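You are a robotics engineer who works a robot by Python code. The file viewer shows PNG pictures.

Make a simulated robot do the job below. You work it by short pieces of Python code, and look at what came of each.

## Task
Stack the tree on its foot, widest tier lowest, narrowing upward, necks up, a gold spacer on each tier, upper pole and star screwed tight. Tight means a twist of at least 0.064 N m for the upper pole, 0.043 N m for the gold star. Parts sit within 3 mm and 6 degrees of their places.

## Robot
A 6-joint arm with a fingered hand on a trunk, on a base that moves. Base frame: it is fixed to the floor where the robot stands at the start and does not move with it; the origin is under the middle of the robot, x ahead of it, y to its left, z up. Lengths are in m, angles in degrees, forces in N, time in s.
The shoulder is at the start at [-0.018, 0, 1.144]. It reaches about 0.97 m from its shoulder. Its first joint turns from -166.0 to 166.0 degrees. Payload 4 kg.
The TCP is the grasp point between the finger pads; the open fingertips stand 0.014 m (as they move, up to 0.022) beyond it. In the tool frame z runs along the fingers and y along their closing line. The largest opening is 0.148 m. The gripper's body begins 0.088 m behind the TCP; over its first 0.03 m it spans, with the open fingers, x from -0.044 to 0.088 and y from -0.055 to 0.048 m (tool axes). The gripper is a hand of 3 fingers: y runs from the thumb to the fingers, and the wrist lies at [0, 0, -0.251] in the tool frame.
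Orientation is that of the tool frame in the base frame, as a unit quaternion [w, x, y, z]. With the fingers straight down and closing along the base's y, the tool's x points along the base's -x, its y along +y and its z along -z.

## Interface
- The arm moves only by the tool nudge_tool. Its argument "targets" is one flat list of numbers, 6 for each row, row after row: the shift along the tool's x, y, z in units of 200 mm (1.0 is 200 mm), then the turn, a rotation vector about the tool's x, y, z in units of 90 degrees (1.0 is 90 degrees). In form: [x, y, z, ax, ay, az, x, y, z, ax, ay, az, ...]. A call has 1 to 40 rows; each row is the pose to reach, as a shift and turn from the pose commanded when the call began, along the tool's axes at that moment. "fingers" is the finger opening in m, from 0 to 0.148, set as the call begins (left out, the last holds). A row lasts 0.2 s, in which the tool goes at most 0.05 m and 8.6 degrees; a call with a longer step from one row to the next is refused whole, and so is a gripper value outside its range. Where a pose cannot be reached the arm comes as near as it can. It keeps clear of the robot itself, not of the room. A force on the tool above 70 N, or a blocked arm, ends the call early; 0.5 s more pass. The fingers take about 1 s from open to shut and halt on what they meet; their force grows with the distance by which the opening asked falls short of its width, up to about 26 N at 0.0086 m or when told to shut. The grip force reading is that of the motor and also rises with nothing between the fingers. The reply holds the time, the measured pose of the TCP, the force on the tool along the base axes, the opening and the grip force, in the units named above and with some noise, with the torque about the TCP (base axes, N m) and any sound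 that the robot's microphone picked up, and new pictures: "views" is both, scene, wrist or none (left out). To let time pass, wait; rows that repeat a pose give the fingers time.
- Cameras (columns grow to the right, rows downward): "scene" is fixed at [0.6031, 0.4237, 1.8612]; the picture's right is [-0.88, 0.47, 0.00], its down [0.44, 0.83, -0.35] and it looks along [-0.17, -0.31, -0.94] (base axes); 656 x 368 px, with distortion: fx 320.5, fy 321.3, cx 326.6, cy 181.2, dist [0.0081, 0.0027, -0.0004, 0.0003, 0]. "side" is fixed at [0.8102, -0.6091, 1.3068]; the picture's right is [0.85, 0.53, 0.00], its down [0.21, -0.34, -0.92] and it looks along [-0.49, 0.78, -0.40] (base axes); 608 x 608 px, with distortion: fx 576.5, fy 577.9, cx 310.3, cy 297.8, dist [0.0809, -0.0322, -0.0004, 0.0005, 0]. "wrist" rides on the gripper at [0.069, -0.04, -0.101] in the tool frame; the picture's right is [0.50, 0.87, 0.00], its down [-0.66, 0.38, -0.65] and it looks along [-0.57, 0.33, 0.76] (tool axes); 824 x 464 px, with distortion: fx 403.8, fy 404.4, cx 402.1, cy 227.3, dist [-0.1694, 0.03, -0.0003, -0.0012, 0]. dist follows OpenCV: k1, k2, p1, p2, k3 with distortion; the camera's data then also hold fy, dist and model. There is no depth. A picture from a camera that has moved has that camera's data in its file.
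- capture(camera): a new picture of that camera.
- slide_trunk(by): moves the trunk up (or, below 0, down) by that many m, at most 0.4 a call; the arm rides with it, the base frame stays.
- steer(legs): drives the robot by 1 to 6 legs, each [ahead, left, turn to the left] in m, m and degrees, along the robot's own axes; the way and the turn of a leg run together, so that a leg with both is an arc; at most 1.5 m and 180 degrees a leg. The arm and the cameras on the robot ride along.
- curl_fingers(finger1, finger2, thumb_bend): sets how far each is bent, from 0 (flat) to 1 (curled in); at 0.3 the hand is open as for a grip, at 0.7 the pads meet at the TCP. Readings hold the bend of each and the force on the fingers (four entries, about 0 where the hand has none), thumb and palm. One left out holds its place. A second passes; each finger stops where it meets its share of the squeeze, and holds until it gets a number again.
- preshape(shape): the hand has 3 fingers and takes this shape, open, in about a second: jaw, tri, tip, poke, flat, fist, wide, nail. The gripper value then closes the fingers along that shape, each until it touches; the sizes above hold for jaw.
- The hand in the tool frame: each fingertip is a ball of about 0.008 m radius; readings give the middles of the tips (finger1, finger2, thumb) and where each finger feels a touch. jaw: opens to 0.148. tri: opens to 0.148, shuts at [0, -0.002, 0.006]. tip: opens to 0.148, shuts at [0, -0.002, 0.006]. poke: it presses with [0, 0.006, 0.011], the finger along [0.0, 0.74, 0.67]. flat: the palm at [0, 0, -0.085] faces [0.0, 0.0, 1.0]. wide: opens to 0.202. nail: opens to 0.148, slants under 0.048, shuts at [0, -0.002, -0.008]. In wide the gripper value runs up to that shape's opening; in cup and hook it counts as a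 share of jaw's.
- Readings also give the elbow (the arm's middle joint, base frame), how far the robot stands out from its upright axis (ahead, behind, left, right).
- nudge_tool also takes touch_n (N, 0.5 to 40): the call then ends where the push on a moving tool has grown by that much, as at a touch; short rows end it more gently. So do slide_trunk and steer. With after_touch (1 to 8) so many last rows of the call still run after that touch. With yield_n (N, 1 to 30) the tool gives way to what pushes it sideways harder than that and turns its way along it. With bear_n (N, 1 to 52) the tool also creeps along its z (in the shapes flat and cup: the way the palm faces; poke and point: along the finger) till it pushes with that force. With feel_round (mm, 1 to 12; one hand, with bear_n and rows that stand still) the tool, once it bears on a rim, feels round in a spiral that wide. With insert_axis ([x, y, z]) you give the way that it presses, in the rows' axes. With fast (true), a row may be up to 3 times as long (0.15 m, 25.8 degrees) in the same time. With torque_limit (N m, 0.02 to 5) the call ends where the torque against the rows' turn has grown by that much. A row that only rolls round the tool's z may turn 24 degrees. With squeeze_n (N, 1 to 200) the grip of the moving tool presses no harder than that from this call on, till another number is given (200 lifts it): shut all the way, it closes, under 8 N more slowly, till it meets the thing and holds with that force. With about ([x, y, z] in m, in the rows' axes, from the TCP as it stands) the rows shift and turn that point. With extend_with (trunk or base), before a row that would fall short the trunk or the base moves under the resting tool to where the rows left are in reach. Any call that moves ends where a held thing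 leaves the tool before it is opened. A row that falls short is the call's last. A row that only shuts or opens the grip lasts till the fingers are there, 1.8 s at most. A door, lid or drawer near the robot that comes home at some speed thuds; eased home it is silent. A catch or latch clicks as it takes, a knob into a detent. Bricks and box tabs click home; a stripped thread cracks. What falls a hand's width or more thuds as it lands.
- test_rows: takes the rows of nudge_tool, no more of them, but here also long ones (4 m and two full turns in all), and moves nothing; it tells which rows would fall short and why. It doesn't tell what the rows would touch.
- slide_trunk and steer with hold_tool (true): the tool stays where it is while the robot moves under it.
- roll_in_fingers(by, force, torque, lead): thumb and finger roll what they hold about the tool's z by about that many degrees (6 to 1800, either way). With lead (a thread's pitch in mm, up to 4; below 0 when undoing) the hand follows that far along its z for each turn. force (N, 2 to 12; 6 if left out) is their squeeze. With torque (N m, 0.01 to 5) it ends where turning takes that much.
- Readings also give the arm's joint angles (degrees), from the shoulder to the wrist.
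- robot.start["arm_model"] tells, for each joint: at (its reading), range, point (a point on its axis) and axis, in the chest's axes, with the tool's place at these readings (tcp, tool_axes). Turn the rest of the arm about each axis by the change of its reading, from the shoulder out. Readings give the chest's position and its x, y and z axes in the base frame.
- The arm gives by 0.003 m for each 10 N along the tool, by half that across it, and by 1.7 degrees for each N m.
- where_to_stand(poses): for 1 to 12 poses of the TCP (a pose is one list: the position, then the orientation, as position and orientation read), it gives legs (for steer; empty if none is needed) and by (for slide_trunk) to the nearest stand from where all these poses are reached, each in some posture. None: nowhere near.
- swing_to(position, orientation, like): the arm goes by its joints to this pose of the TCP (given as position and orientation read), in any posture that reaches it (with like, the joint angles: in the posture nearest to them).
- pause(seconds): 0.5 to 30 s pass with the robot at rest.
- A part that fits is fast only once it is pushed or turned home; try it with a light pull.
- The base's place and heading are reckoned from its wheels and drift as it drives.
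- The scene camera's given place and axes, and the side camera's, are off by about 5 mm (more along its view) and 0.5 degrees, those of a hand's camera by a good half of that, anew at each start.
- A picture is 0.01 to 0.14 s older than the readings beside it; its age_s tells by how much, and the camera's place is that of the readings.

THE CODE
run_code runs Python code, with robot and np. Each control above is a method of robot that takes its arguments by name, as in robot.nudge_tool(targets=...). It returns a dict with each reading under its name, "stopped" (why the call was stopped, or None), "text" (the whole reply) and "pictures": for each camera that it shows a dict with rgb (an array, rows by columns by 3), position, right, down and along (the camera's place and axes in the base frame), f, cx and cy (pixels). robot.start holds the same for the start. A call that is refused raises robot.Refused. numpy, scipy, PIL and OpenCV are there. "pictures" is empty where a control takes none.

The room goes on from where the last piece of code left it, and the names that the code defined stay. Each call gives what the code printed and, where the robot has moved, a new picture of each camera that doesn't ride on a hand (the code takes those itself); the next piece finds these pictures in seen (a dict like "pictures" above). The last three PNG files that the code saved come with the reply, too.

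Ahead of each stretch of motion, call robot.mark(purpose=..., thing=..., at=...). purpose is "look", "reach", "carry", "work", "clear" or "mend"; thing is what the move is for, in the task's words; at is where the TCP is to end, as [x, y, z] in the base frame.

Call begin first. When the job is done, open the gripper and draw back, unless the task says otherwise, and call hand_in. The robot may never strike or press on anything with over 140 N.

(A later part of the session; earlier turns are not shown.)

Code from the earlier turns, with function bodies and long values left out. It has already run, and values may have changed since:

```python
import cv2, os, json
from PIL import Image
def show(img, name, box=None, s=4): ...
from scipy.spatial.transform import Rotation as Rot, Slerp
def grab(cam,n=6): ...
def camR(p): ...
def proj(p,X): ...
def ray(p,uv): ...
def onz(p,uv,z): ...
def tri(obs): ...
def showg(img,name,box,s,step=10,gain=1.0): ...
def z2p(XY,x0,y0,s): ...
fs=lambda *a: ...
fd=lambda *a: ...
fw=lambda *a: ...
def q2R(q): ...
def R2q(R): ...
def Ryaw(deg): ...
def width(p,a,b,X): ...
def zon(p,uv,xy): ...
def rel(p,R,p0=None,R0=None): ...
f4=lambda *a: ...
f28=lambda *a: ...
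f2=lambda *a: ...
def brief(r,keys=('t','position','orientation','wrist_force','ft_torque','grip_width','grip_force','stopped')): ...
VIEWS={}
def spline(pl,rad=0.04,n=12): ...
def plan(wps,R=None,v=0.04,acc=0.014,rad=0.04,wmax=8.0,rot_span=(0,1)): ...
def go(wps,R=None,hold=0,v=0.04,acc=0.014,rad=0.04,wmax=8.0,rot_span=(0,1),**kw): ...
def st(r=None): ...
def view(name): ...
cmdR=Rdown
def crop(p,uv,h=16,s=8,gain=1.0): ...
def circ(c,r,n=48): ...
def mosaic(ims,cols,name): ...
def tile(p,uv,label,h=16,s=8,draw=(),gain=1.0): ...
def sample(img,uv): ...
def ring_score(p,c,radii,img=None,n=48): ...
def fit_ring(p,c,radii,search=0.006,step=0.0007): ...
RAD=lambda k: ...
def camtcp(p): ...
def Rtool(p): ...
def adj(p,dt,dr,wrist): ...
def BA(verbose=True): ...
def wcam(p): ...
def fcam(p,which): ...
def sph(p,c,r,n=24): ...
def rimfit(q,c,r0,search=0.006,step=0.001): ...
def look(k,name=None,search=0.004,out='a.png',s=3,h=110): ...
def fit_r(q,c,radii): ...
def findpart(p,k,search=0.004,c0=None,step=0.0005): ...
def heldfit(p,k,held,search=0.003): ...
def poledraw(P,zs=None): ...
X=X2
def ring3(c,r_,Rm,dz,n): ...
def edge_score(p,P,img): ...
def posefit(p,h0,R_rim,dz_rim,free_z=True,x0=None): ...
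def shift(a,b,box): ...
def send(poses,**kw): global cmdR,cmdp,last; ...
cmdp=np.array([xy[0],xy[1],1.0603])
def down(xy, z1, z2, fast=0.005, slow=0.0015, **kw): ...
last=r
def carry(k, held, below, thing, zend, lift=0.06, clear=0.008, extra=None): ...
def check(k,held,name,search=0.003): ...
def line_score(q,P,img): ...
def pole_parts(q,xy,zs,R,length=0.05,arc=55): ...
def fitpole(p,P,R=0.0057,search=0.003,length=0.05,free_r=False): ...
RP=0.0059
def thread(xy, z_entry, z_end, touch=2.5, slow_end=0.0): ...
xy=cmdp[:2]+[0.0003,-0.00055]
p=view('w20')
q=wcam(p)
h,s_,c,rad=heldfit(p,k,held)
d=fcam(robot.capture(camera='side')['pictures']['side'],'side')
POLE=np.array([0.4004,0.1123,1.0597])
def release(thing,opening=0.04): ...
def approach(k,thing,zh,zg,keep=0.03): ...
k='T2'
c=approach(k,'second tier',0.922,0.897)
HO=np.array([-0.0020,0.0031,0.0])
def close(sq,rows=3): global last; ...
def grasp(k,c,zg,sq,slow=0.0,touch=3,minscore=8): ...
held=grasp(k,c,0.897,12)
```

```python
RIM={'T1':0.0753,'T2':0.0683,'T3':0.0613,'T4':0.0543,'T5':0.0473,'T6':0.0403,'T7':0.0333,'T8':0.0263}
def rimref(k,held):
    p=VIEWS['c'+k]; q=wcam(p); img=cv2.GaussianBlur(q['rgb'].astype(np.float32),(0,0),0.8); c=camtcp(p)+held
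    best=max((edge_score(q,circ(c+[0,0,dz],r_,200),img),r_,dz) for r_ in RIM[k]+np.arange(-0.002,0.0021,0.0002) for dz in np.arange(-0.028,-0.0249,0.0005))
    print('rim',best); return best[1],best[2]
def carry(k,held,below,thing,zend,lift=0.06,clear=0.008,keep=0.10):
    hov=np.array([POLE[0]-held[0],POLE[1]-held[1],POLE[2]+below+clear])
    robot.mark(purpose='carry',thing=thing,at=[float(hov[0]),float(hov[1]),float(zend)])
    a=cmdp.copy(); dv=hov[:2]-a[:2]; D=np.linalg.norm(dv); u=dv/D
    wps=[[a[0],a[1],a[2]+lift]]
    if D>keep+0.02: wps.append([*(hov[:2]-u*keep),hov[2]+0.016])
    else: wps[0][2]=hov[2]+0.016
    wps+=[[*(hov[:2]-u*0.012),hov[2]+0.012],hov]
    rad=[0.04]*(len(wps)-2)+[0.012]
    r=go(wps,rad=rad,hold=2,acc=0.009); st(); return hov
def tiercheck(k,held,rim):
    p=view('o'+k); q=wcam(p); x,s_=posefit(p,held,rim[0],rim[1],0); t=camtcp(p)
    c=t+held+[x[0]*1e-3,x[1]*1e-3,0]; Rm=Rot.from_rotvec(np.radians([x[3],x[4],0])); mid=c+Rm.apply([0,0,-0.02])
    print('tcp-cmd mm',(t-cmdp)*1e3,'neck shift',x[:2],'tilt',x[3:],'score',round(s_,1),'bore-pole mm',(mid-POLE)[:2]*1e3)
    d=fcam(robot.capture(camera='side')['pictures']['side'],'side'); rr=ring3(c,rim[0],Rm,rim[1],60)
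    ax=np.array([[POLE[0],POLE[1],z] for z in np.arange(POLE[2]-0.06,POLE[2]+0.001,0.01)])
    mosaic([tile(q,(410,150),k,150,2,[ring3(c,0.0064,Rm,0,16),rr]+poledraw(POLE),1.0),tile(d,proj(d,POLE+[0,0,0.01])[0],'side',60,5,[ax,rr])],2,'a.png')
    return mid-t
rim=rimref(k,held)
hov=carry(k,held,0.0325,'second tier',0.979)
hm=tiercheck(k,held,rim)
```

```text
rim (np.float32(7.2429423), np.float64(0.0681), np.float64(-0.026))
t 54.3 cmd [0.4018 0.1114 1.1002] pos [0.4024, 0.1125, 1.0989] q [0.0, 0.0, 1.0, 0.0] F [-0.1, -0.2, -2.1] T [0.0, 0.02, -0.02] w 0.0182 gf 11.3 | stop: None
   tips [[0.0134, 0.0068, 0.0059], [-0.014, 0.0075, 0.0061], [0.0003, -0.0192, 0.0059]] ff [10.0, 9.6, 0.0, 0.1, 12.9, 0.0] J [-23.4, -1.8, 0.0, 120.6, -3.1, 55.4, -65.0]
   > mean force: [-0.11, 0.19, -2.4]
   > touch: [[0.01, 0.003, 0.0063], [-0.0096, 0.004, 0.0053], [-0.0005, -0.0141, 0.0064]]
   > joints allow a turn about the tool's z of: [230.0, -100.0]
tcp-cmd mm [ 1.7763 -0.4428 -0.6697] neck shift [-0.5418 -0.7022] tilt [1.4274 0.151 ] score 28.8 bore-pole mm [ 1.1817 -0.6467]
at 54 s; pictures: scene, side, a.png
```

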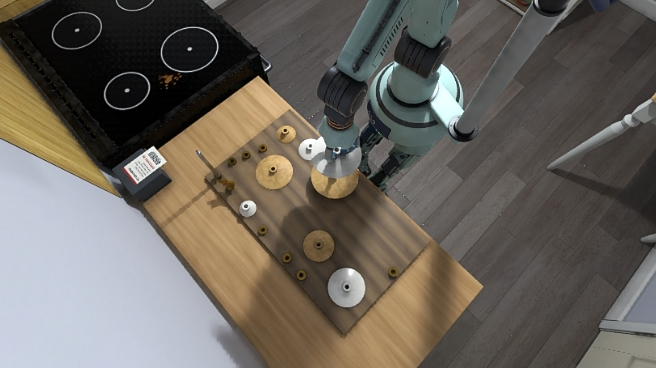

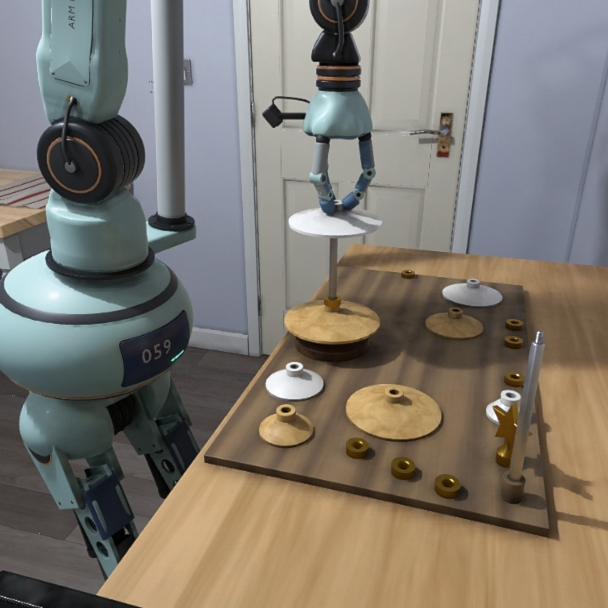

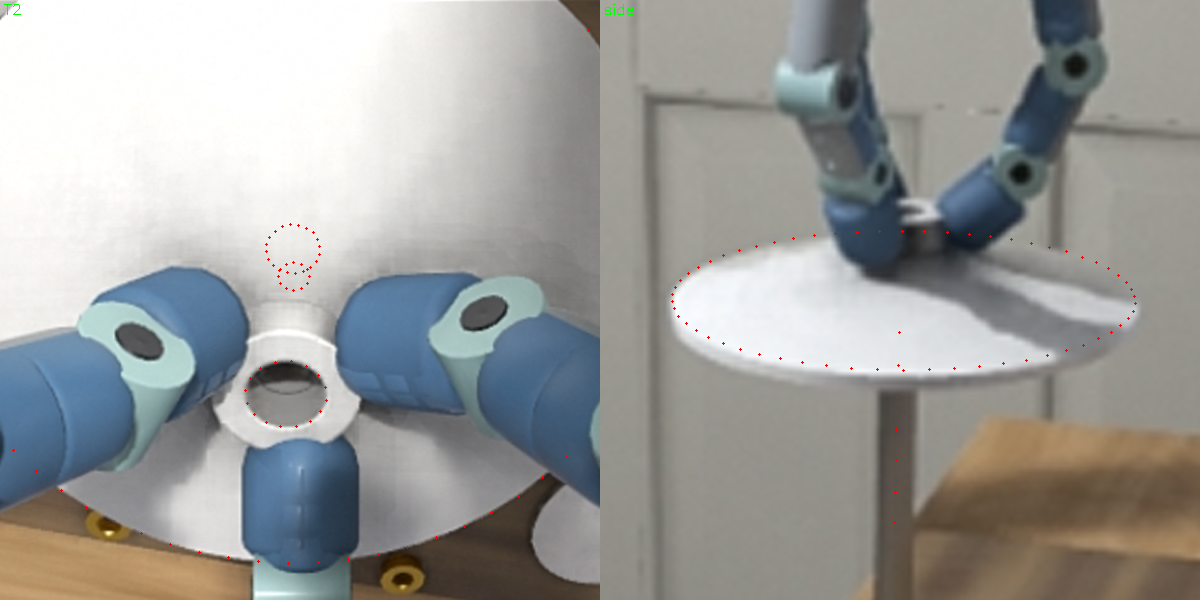

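```python
off=(camtcp(VIEWS['o'+k])+hm-POLE)[:2]
r=thread(cmdp[:2]-off,1.048+0.0325,0.9765,touch=4,slow_end=0.004)
def seatview(k,zc=1.0):
    p=view('s'+k); q=wcam(p); print('tcp',camtcp(p))
    d=fcam(robot.capture(camera='side')['pictures']['side'],'side')
    mosaic([tile(q,(410,232),'w',150,2,[],1.0),tile(d,proj(d,[POLE[0],POLE[1],zc])[0],'now',60,5)],2,'a.png')
seatview(k)
```

```text
t 60.7 cmd [0.4006 0.112  0.9789] pos [0.4014, 0.1134, 0.9781] q [0.0, 0.0, 1.0, 0.0] F [-0.8, -1.3, -0.7] T [-0.03, 0.0, -0.02] w 0.0187 gf 12.1 | stop: stopped in row 29: the force on the tool changed by as much as was asked; the commanded pose now lies on the row's line, as far along as the tool got
   tips [[0.013, 0.0058, 0.0059], [-0.0142, 0.0078, 0.0062], [0.0003, -0.0192, 0.0059]] ff [9.7, 10.2, 0.1, 0.1, 15.5, 0.0] J [-22.7, 10.7, 0.0, 129.0, -4.3, 34.5, -63.8]
   > touch: [[0.0101, 0.0035, 0.0061], [-0.0109, 0.0039, 0.0055], [0.0, -0.0141, 0.0053]]
   > joints allow a turn about the tool's z of: [230.0, -110.0]
   > stopped in row 29: the force on the tool changed by as much as was asked; the commanded pose now lies on the row's line, as far along as the tool got
tcp [0.4022 0.1122 0.9789]
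at 61 s; pictures: scene, side, a.png
```

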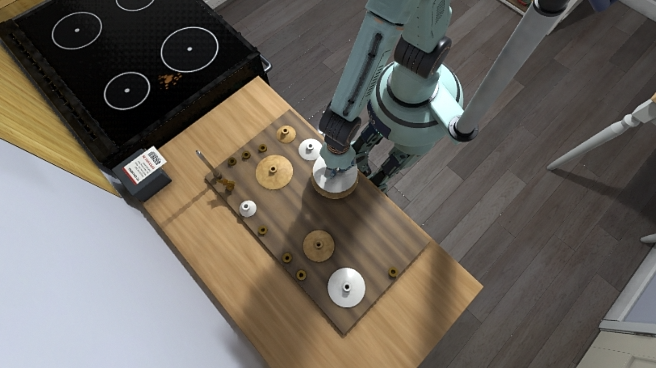

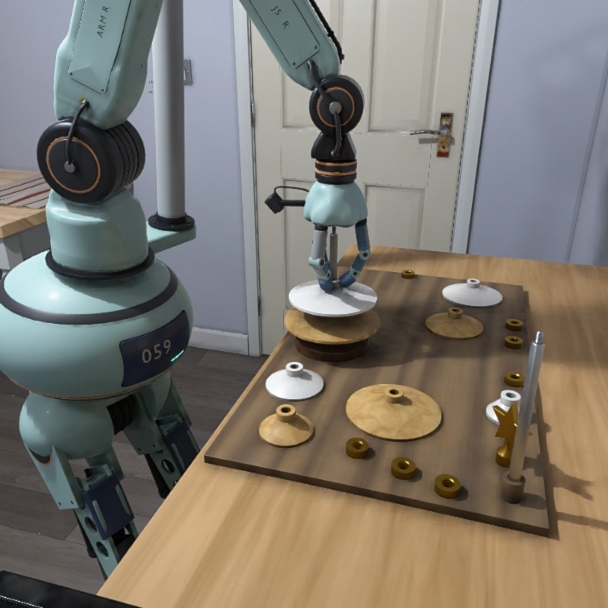

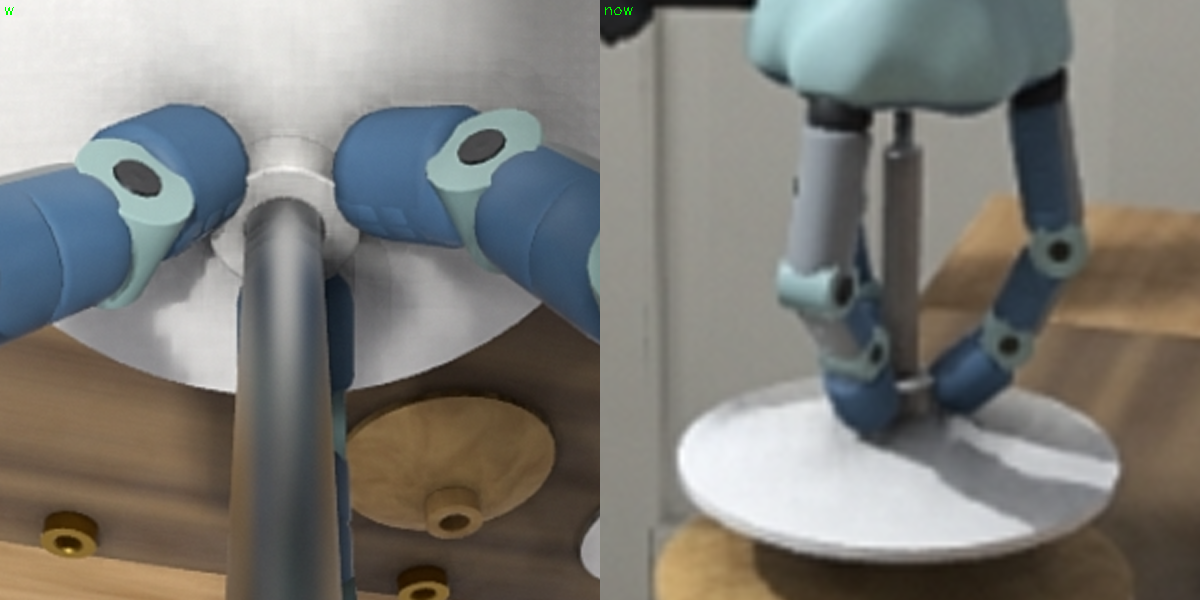

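```python
release('second tier')
p=view('rT2'); print('pole',fitpole(p,POLE,RP))
def neckz(k_z0,p=None,rad=None):
    # height of the topmost neck or spacer from the side picture
    d=fcam(robot.capture(camera='side')['pictures']['side'],'side'); return d
def approach(k,thing,zh,zg):
    hov=np.array([X[k][0],X[k][1],zh])-HO-[0.0012,0,0]
    robot.mark(purpose='reach',thing=thing,at=[float(hov[0]),float(hov[1]),zg])
    a=cmdp.copy(); dv=hov[:2]-a[:2]; D=np.linalg.norm(dv); u=dv/D; ztop=POLE[2]+0.05
    far=min(D-0.001,0.17)
    wps=[[a[0],a[1],ztop],[*(a[:2]+u*far),ztop-0.02],[hov[0],hov[1],zh+0.05],hov]
    r=go(wps,rad=[0.025,0.06,0.04],hold=2,acc=0.009); st()
    return look(k,'h'+k)
def stack(zs,name='b.png',zc=0.98,h=70,s=8):
    d=fcam(robot.capture(camera='side')['pictures']['side'],'side')
    Image.fromarray(tile(d,proj(d,[POLE[0],POLE[1],zc])[0],'stack',h,s,[circ([POLE[0],POLE[1],z_],0.0125,12) for z_ in zs],1.2)).save(name)
k='Sg'; c=approach(k,'gold spacer',0.905,0.878)
stack([0.9338,0.9438,0.9738],h=55)
```

```text
released: w 0.0399 F [0.0, -0.2, 0.5] []
pole (array([0.3999, 0.1118]), np.float64(17.527782440185547), 0.0059)
t 65.8 cmd [0.388  0.4486 0.905 ] pos [0.3889, 0.4495, 0.9039] q [0.0, 0.0, 1.0, 0.0] F [0.4, 0.4, -1.2] T [0.0, -0.02, 0.02] w 0.0396 gf 0.0 | stop: None
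   tips [[0.0246, 0.0144, 0.0063], [-0.0242, 0.0135, 0.0066], [-0.0001, -0.0282, 0.0066]] ff [0.0, 0.1, 0.0, 0.0, 0.0, 0.1] J [-55.4, 44.3, 0.0, 85.9, -7.3, 46.4, -29.7]
   > mean force: [0.41, 0.1, -0.46]
   > joints allow a turn about the tool's z of: [200.0, -140.0]
Sg at [0.3861 0.4529 0.8737] shift mm [-1.0576  1.1257  0.    ] score 12.3 tcp [0.3885 0.4495 0.9057]
at 66 s; pictures: scene, side, a.png, b.png
```

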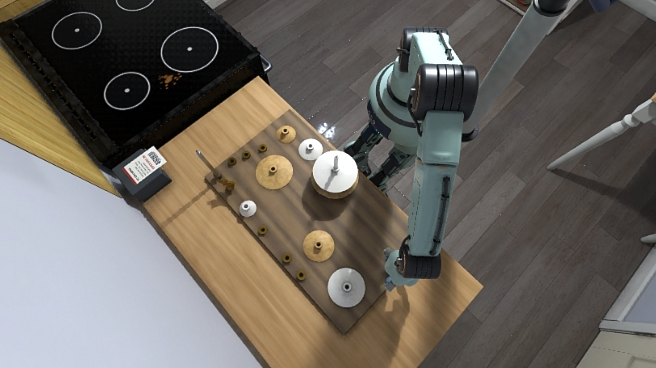

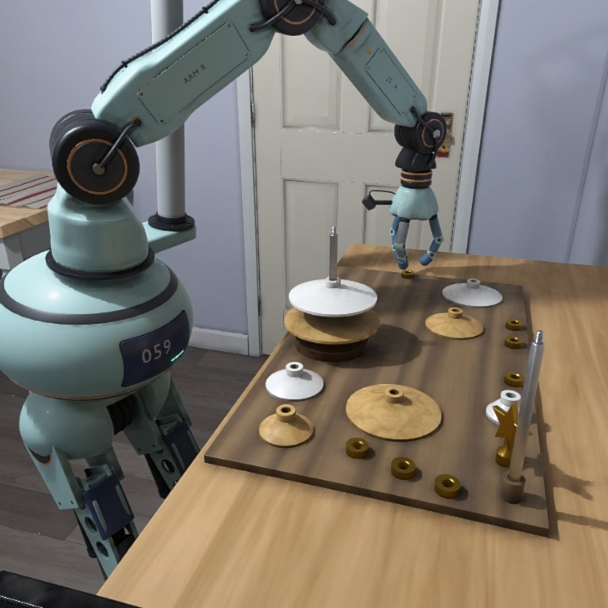

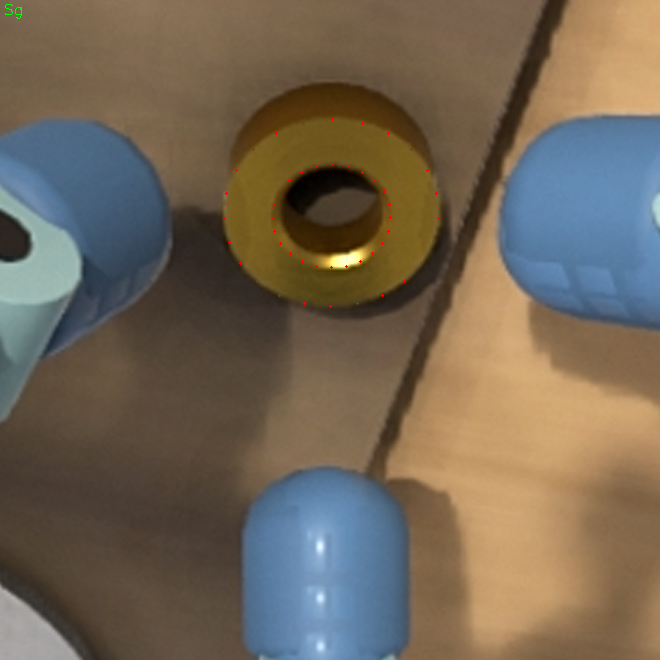

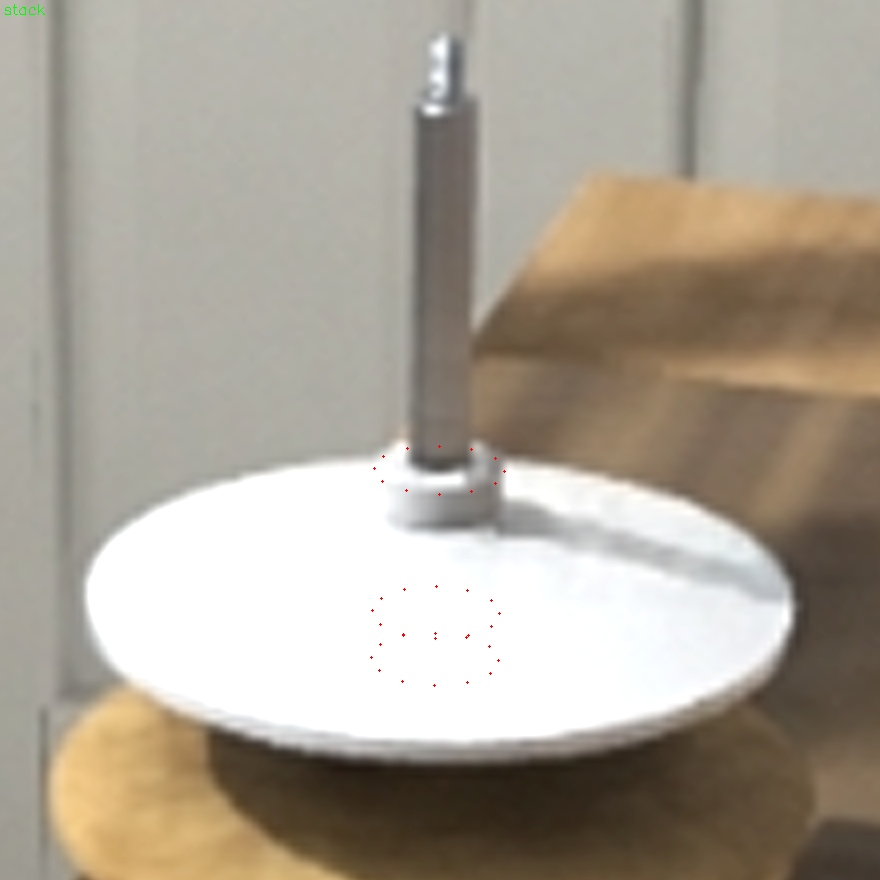

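```python
POLE=np.array([0.4002,0.1121,1.0597])
held=grasp(k,c,0.8755,8,slow=0.006,touch=2)
def spcheck(k,held,name=None):
    p=view('o'+k); q=wcam(p); h,s_,c,rad=heldfit(p,k,held,0.003); pxy,s2,_=fitpole(p,POLE,RP)
    off=c[:2]-pxy
    print('tcp-cmd mm',(camtcp(p)-cmdp)*1e3,'held',h,'score',round(s_,1),'pole',pxy,round(s2,1),'bore-pole mm',off*1e3)
    d=fcam(robot.capture(camera='side')['pictures']['side'],'side')
    ax=np.array([[POLE[0],POLE[1],z] for z in np.arange(POLE[2]-0.06,POLE[2]+0.001,0.01)])
    mosaic([tile(q,(410,170),k,100,3,[circ(c,r_,24) for r_,_ in rad]+[L[::3] for L in pole_parts(q,pxy,POLE[2]-0.0117,RP)],1.2),tile(d,proj(d,POLE+[0,0,0.01])[0],'side',50,6,[ax])],2,'b.png')
    return h,off
if held is not None and last['grip_force']>4 and last['grip_width']>0.018:
    hov=carry(k,held,0.0145,'gold spacer',0.99)
    held,off=spcheck(k,held)
```

```text
t 68.2 cmd [0.3876 0.449  0.8791] pos [0.3885, 0.4495, 0.8772] q [0.0, 0.0, 1.0, 0.0] F [-0.2, 0.5, -0.5] T [0.0, -0.01, -0.01] w 0.0397 gf 0.1 | stop: stopped in row 9: the force on the tool changed by as much as was asked; the commanded pose now lies on the row's line, as far along as the tool got
   tips [[0.0246, 0.0144, 0.0063], [-0.0242, 0.0135, 0.0066], [-0.0001, -0.0282, 0.0066]] ff [0.2, 0.2, 0.0, 0.0, 0.1, 0.1] J [-55.2, 47.1, 0.0, 85.8, -7.6, 43.8, -29.5]
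   > joints allow a turn about the tool's z of: [200.0, -140.0]
   > stopped in row 9: the force on the tool changed by as much as was asked; the commanded pose now lies on the row's line, as far along as the tool got
before closing: off centre mm [-0.0726  0.1731] score 12.4 z 0.8791384794139866
t 69.5 cmd [0.3876 0.449  0.8791] pos [0.3883, 0.4495, 0.877] q [0.0, 0.0, 1.0, 0.0] F [0.4, -1.0, 0.0] T [0.02, 0.0, -0.01] w 0.0205 gf 7.5 | stop: None
   tips [[0.0178, 0.0101, 0.0058], [-0.0163, 0.0104, 0.0061], [-0.0003, -0.0161, 0.0065]] ff [8.0, 6.8, 0.0, 0.0, 7.6, 0.0] J [-55.2, 47.0, 0.0, 85.8, -7.6, 43.8, -29.5]
   > mean force: [0.4, 0.24, 0.83]
   > touch: [[0.013, 0.0071, 0.0064], [-0.0109, 0.0086, 0.0062], [0.0013, -0.0114, 0.0066]]
   > joints allow a turn about the tool's z of: [200.0, -140.0]
Sg at [0.3863 0.4547 0.8737] shift mm [-0.2747  2.5859  0.    ] score 10.9 tcp [0.3885 0.449  0.8789]
held [-0.0021  0.0058 -0.0052]
t 73.0 cmd [0.4023 0.1063 1.0822] pos [0.4019, 0.1064, 1.0802] q [0.0, 0.0, 1.0, 0.001] F [0.6, -0.1, -1.2] T [-0.01, -0.01, -0.03] w 0.0208 gf 7.6 | stop: None
   tips [[0.0181, 0.0097, 0.0061], [-0.0162, 0.0098, 0.0053], [-0.0003, -0.0161, 0.0065]] ff [7.9, 6.3, 0.0, 0.0, 7.1, 0.0] J [-22.5, -0.5, 0.0, 122.6, -3.0, 52.1, -65.8]
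   > mean force: [-0.22, -0.14, -0.77]
   > touch: [[0.0125, 0.0058, 0.0065], [-0.0099, 0.0099, 0.0047], [0.0013, -0.011, 0.0057]]
   > joints allow a turn about the tool's z of: [230.0, -100.0]
tcp-cmd mm [-0.4578  0.5071 -1.8491] held [-0.002   0.0061 -0.0052] score 10.8 pole [0.3994 0.1124] 23.1 bore-pole mm [0.5308 0.5007]
at 73 s; pictures: scene, side, a.png, b.png
```

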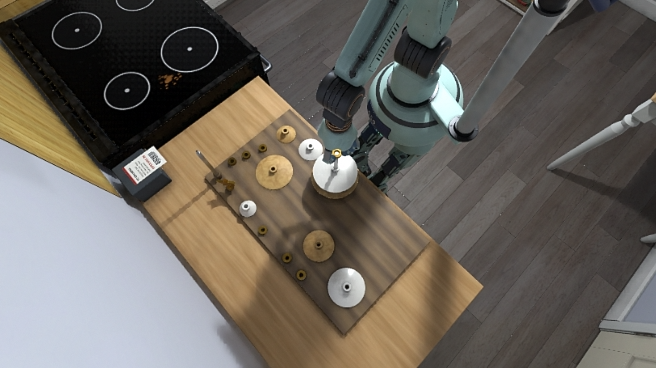

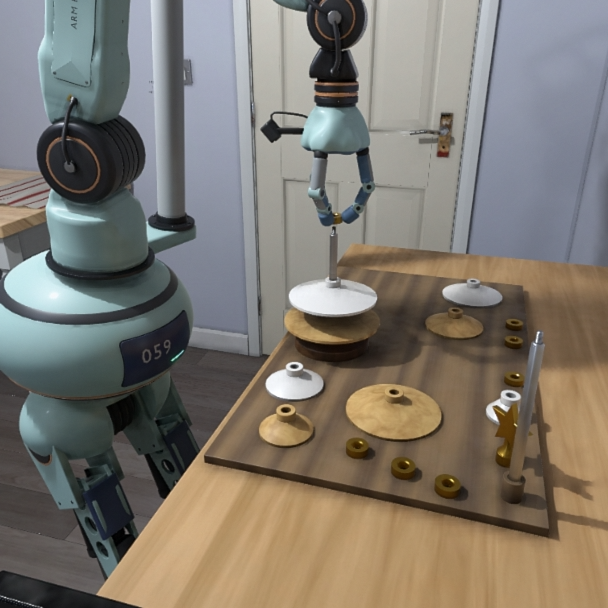

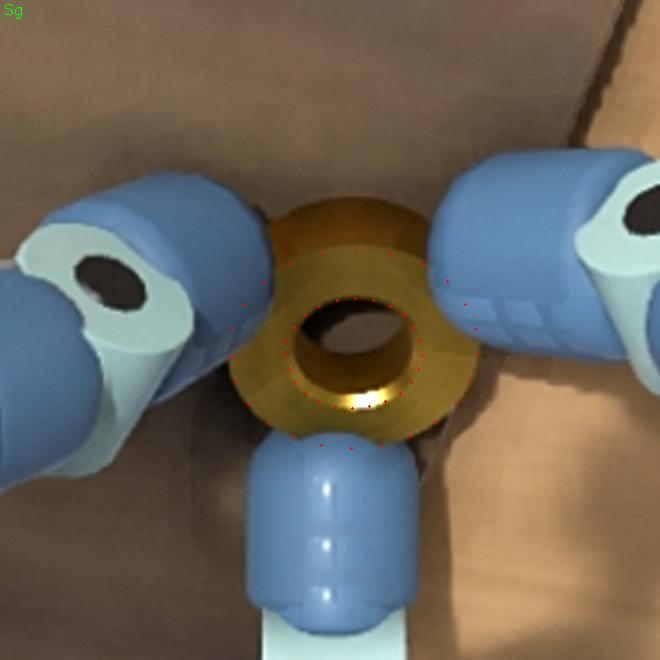

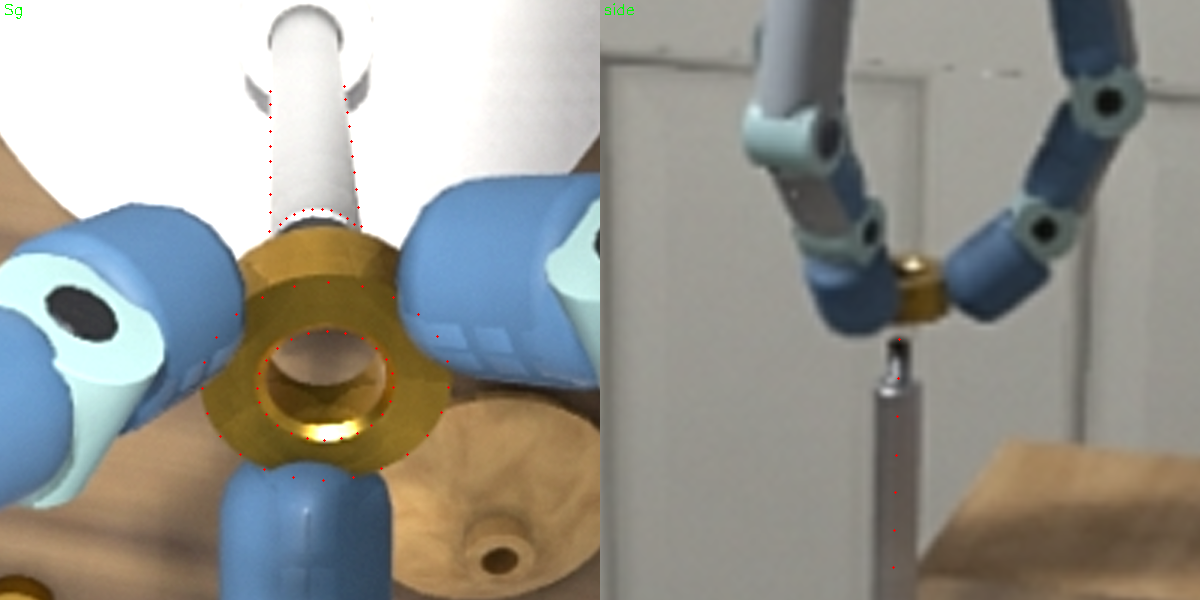

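```python
r=thread(cmdp[:2]-np.array([0.00025,0.00035]),1.048+0.0145,0.9875,touch=3.5,slow_end=0.006)
seatview(k)
```

```text
t 78.3 cmd [0.4021 0.106  0.9886] pos [0.402, 0.107, 0.9887] q [0.0, 0.0, 1.0, 0.0] F [-0.2, 0.6, 0.2] T [0.0, 0.01, 0.01] w 0.0212 gf 7.8 | stop: stopped in row 23: the force on the tool changed by as much as was asked; the commanded pose now lies on the row's line, as far along as the tool got
   tips [[0.0174, 0.0099, 0.0062], [-0.0162, 0.0098, 0.0053], [-0.0003, -0.0164, 0.0046]] ff [8.7, 6.6, 0.0, 0.0, 5.9, 0.1] J [-21.8, 9.3, 0.0, 128.7, -4.0, 36.2, -65.2]
   > touch: [[0.0128, 0.0077, 0.0063], [-0.0109, 0.0091, 0.0049], [0.0012, -0.0096, 0.0045]]
   > joints allow a turn about the tool's z of: [230.0, -100.0]
   > stopped in row 23: the force on the tool changed by as much as was asked; the commanded pose now lies on the row's line, as far along as the tool got
tcp [0.4032 0.1061 0.9886]
at 78 s; pictures: scene, side, a.png
```

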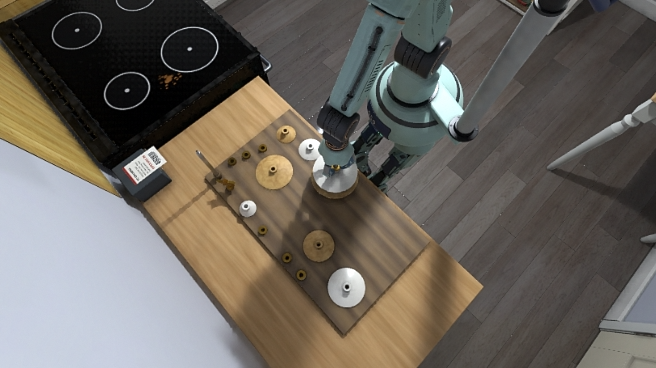

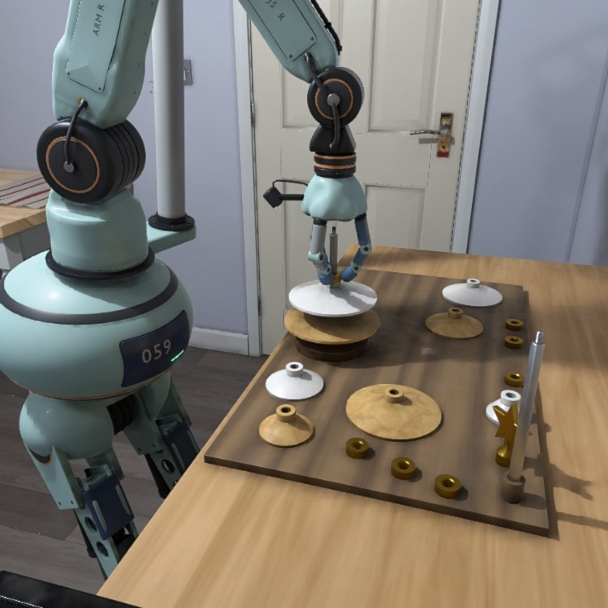

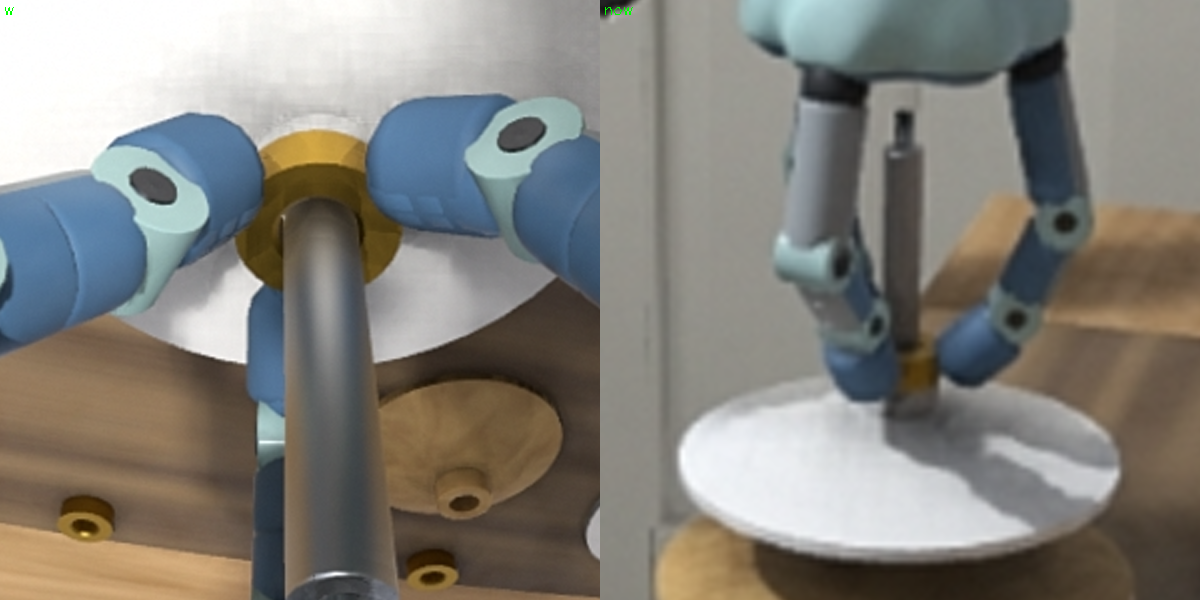

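```python
release('gold spacer')
p=view('rSg'); print('pole',fitpole(p,POLE,RP))
k='T3'; c=approach(k,'third tier',0.922,0.897)
```

```text
released: w 0.0407 F [-0.6, 0.5, -0.5] []
pole (array([0.4004, 0.1123]), np.float64(19.047767639160156), 0.0059)
t 82.7 cmd [ 0.5647 -0.0113  0.922 ] pos [0.5652, -0.0115, 0.9207] q [0.0, 0.0, 1.0, 0.0] F [0.8, 0.4, 0.4] T [0.01, 0.0, 0.02] w 0.0407 gf 0.0 | stop: None
   tips [[0.0239, 0.0145, 0.0055], [-0.0245, 0.0137, 0.0064], [-0.0003, -0.0282, 0.0061]] ff [0.0, 0.1, 0.0, 0.0, 0.0, 0.0] J [-1.7, 31.5, 0.0, 103.1, -0.3, 39.0, -88.1]
   > mean force: [0.18, 0.29, 0.3]
   > joints allow a turn about the tool's z of: [260.0, -80.0]
T3 at [ 0.5641 -0.0071  0.8946] shift mm [0.155  1.1675 0.    ] score 17.5 tcp [ 0.5653 -0.0112  0.9227]
at 83 s; pictures: scene, side, a.png
```

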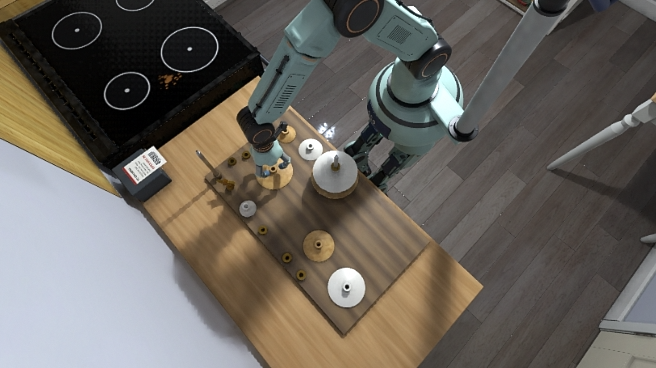

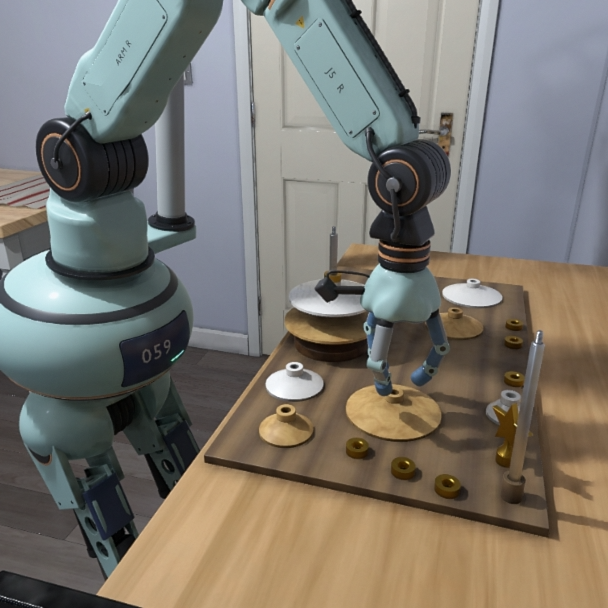

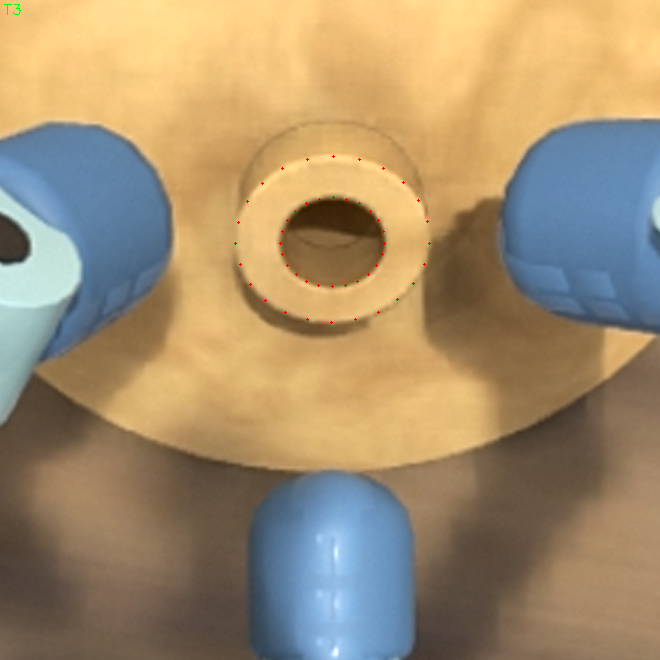

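```python
held=grasp(k,c,0.8972,12)
if held is not None and last['grip_force']>6 and last['grip_width']>0.015:
    rim=rimref(k,held); hov=carry(k,held,0.0325,'third tier',1.018); hm=tiercheck(k,held,rim)
```

```text
t 84.1 cmd [ 0.5655 -0.0103  0.8972] pos [0.566, -0.0095, 0.8955] q [-0.001, 0.0, 1.0, 0.0] F [0.2, 0.7, 0.7] T [0.01, -0.02, 0.01] w 0.0407 gf 0.1 | stop: None
   tips [[0.0239, 0.0145, 0.0055], [-0.0245, 0.0137, 0.0064], [-0.0003, -0.0282, 0.0061]] ff [0.0, 0.1, 0.0, 0.0, 0.0, 0.0] J [-1.9, 34.3, 0.0, 103.0, -0.4, 36.4, -87.8]
   > joints allow a turn about the tool's z of: [260.0, -80.0]
before closing: off centre mm [-0.3032 -0.9508] score 17.1 z 0.8976660728127058
t 85.8 cmd [ 0.5655 -0.0103  0.8972] pos [0.5657, -0.0096, 0.8957] q [0.0, 0.0, 1.0, 0.0] F [0.2, 0.2, -0.2] T [-0.02, 0.04, -0.02] w 0.0185 gf 8.5 | stop: None
   tips [[0.014, 0.0091, 0.0062], [-0.0134, 0.0078, 0.0061], [-0.0001, -0.0182, 0.0054]] ff [7.9, 6.8, 0.1, 0.1, 7.8, 0.0] J [-1.9, 34.3, 0.0, 103.1, -0.4, 36.3, -87.8]
   > mean force: [-0.18, -0.02, 0.29]
   > touch: [[0.0097, 0.0041, 0.0061], [-0.0097, 0.0045, 0.0059], [0.0, -0.0126, 0.0054]]
   > joints allow a turn about the tool's z of: [260.0, -80.0]
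T3 at [ 0.5635 -0.0075  0.8946] shift mm [ 0.1623 -0.5343  0.    ] score 14.4 tcp [ 0.5654 -0.0092  0.8979]
held [-0.0019  0.0018 -0.0033]
rim (np.float32(5.4928465), np.float64(0.061700000000000005), np.float64(-0.026))
t 88.9 cmd [0.4021 0.1103 1.1002] pos [0.4017, 0.1109, 1.0997] q [0.0, 0.0, 1.0, 0.0] F [0.2, -0.8, -0.8] T [0.03, 0.02, 0.01] w 0.0185 gf 12.3 | stop: None
   tips [[0.0138, 0.0079, 0.0061], [-0.0141, 0.0083, 0.0048], [-0.0001, -0.0182, 0.0054]] ff [10.3, 9.9, 0.0, 0.0, 12.3, 0.0] J [-23.3, -1.9, 0.0, 120.6, -3.1, 55.5, -65.1]
   > mean force: [0.18, -0.15, -0.95]
   > touch: [[0.0099, 0.0043, 0.0058], [-0.0102, 0.0043, 0.0062], [-0.0006, -0.014, 0.0065]]
   > joints allow a turn about the tool's z of: [230.0, -100.0]
tcp-cmd mm [0.275  1.07   1.0905] neck shift [ 0.0726 -0.2184] tilt [-0.178  -1.0209] score 24.7 bore-pole mm [0.7039 0.7894]
at 89 s; pictures: scene, side, a.png
```

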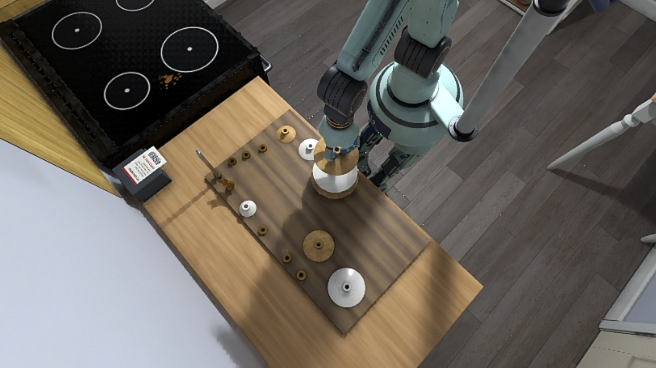

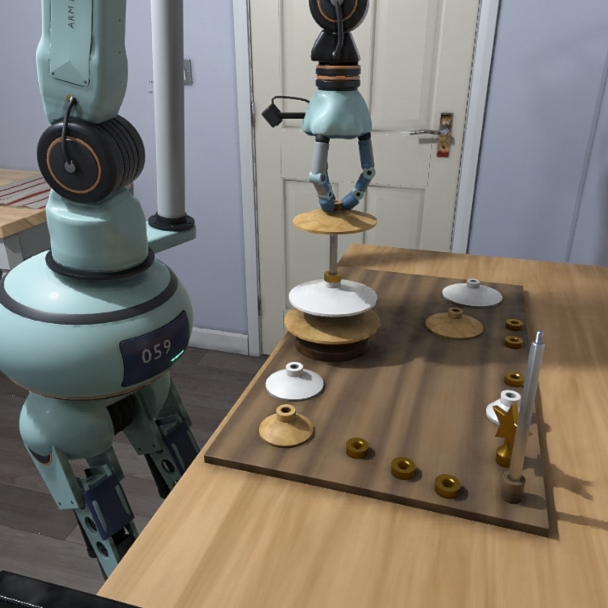

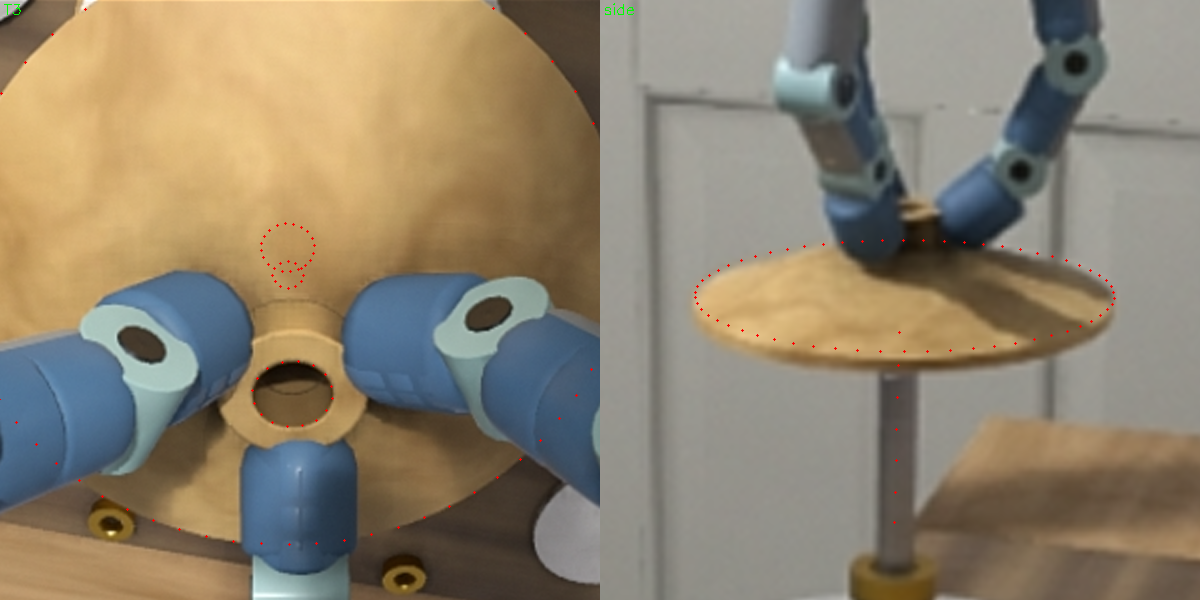

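```python
off=(camtcp(VIEWS['o'+k])+hm-POLE)[:2]
r=thread(cmdp[:2]-0.8*off,1.048+0.0325,1.015,touch=4,slow_end=0.006)
seatview(k)
```

```text
t 90.7 cmd [0.4015 0.1097 1.0798] pos [0.4017, 0.1105, 1.0797] q [0.0, 0.0, 1.0, 0.0] F [-0.8, 0.5, -0.7] T [0.01, 0.04, -0.02] w 0.0185 gf 11.8 | stop: stopped in row 6: the force on the tool changed by as much as was asked; the commanded pose now lies on the row's line, as far along as the tool got
   tips [[0.014, 0.0083, 0.0054], [-0.014, 0.0067, 0.0053], [-0.0001, -0.0182, 0.0054]] ff [11.5, 8.8, 0.0, 0.0, 12.8, 0.0] J [-23.1, -0.2, 0.0, 122.4, -3.1, 52.1, -65.1]
   > touch: [[0.0098, 0.0038, 0.0073], [-0.0098, 0.0039, 0.0043], [-0.0006, -0.0133, 0.0062]]
   > joints allow a turn about the tool's z of: [230.0, -100.0]
   > stopped in row 6: the force on the tool changed by as much as was asked; the commanded pose now lies on the row's line, as far along as the tool got
tcp [0.4014 0.1098 1.0798]
at 91 s; pictures: scene, side, a.png
```

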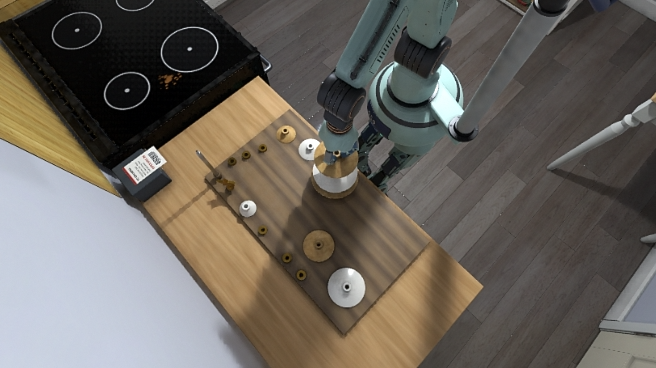

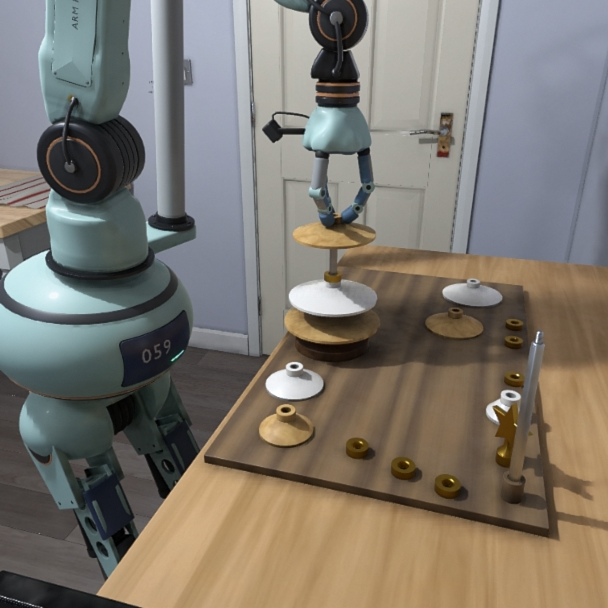

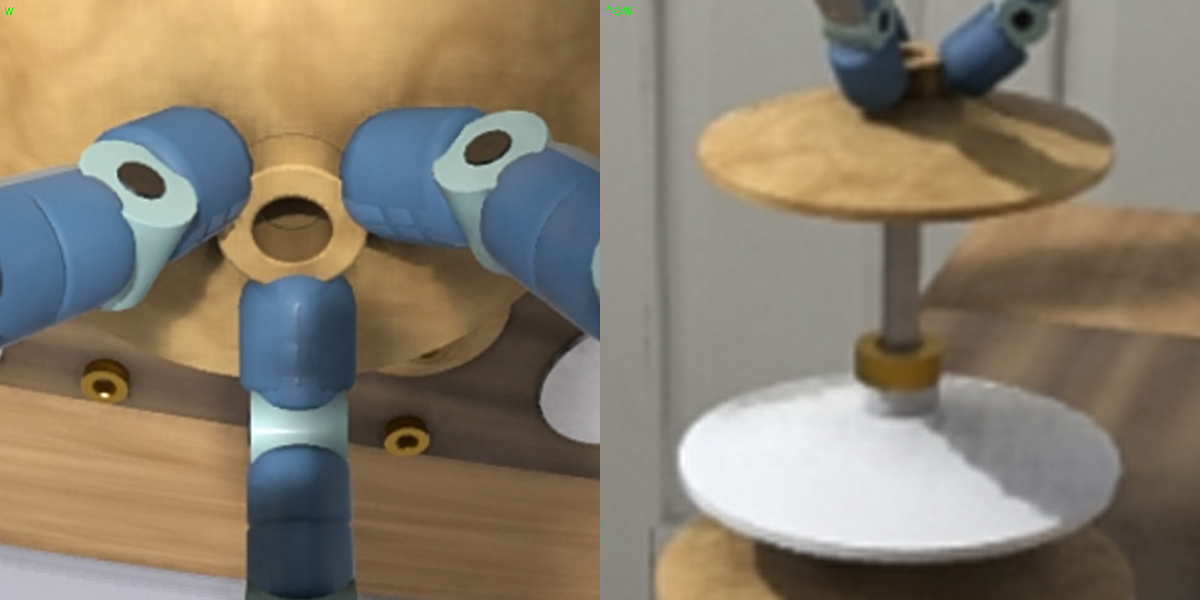

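```python
p=VIEWS['s'+k]; x,s_=posefit(p,held,rim[0],rim[1],1); print(x,s_)
x0,s0=posefit(VIEWS['o'+k],held,rim[0],rim[1],1); print(x0,s0)
t=camtcp(p); c=t+held+x[:3]*1e-3; Rm=Rot.from_rotvec(np.radians([x[3],x[4],0])); bot=c+Rm.apply([0,0,-0.03]); print('bottom-pole',(bot-POLE)*1e3)
def side_lat(d,Xc,half,zs):
    # sub-pixel left and right silhouette along the picture's horizontal, as offsets in mm from Xc
    img=d['rgb'].astype(np.float32); rgt=camR(d)[0]; out=[]
    for z in zs:
        res=[]
        for sgn in(-1,1):
            s=sgn*half+np.linspace(-0.004,0.004,81); P=np.array([Xc[0],Xc[1],z])+np.outer(s,rgt)
            I=sample(img,proj(d,P)); g=np.linalg.norm(I[10:]-I[:-10],axis=1); w=np.clip(g-0.6*g.max(),0,None); res.append((w@s[5:-5])/w.sum())
        out.append(res)
    return np.array(out)*1e3
d=fcam(grab('side',6),'side'); s=fcam(grab('scene',6),'scene')
a=side_lat(d,POLE,0.0059,[1.0,1.005,1.01,1.015,1.02]); print('pole',a.mean(1),np.diff(a).ravel())
a=side_lat(d,POLE,0.0617,c[2]+np.array([-0.027,-0.028,-0.029])); print('tier',a.mean(1),np.diff(a).ravel())
mosaic([tile(d,proj(d,bot)[0],'side',50,7,[ring3(c,rim[0],Rm,rim[1],60)]),tile(s,proj(s,bot)[0],'scene',35,10,[ring3(c,rim[0],Rm,rim[1],60),circ([POLE[0],POLE[1],0.949],0.0681,60)])],2,'a.png')
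```

```text
[ 0.025  -0.3336 -0.0971  0.4083 -0.5724] 24.548534393310547
[ 0.082  -0.2149 -0.0222 -0.1783 -1.0107] 24.742958068847656
bottom-pole [ -0.4183  -0.6876 -13.2971]
pole [1.167  0.6773 0.2492 0.4132 0.3672] [12.7947 11.927  11.0868 11.1642 11.258 ]
tier [0.886  0.941  1.0009] [123.8259 123.9757 124.1187]
at 91 s; pictures: a.png
```

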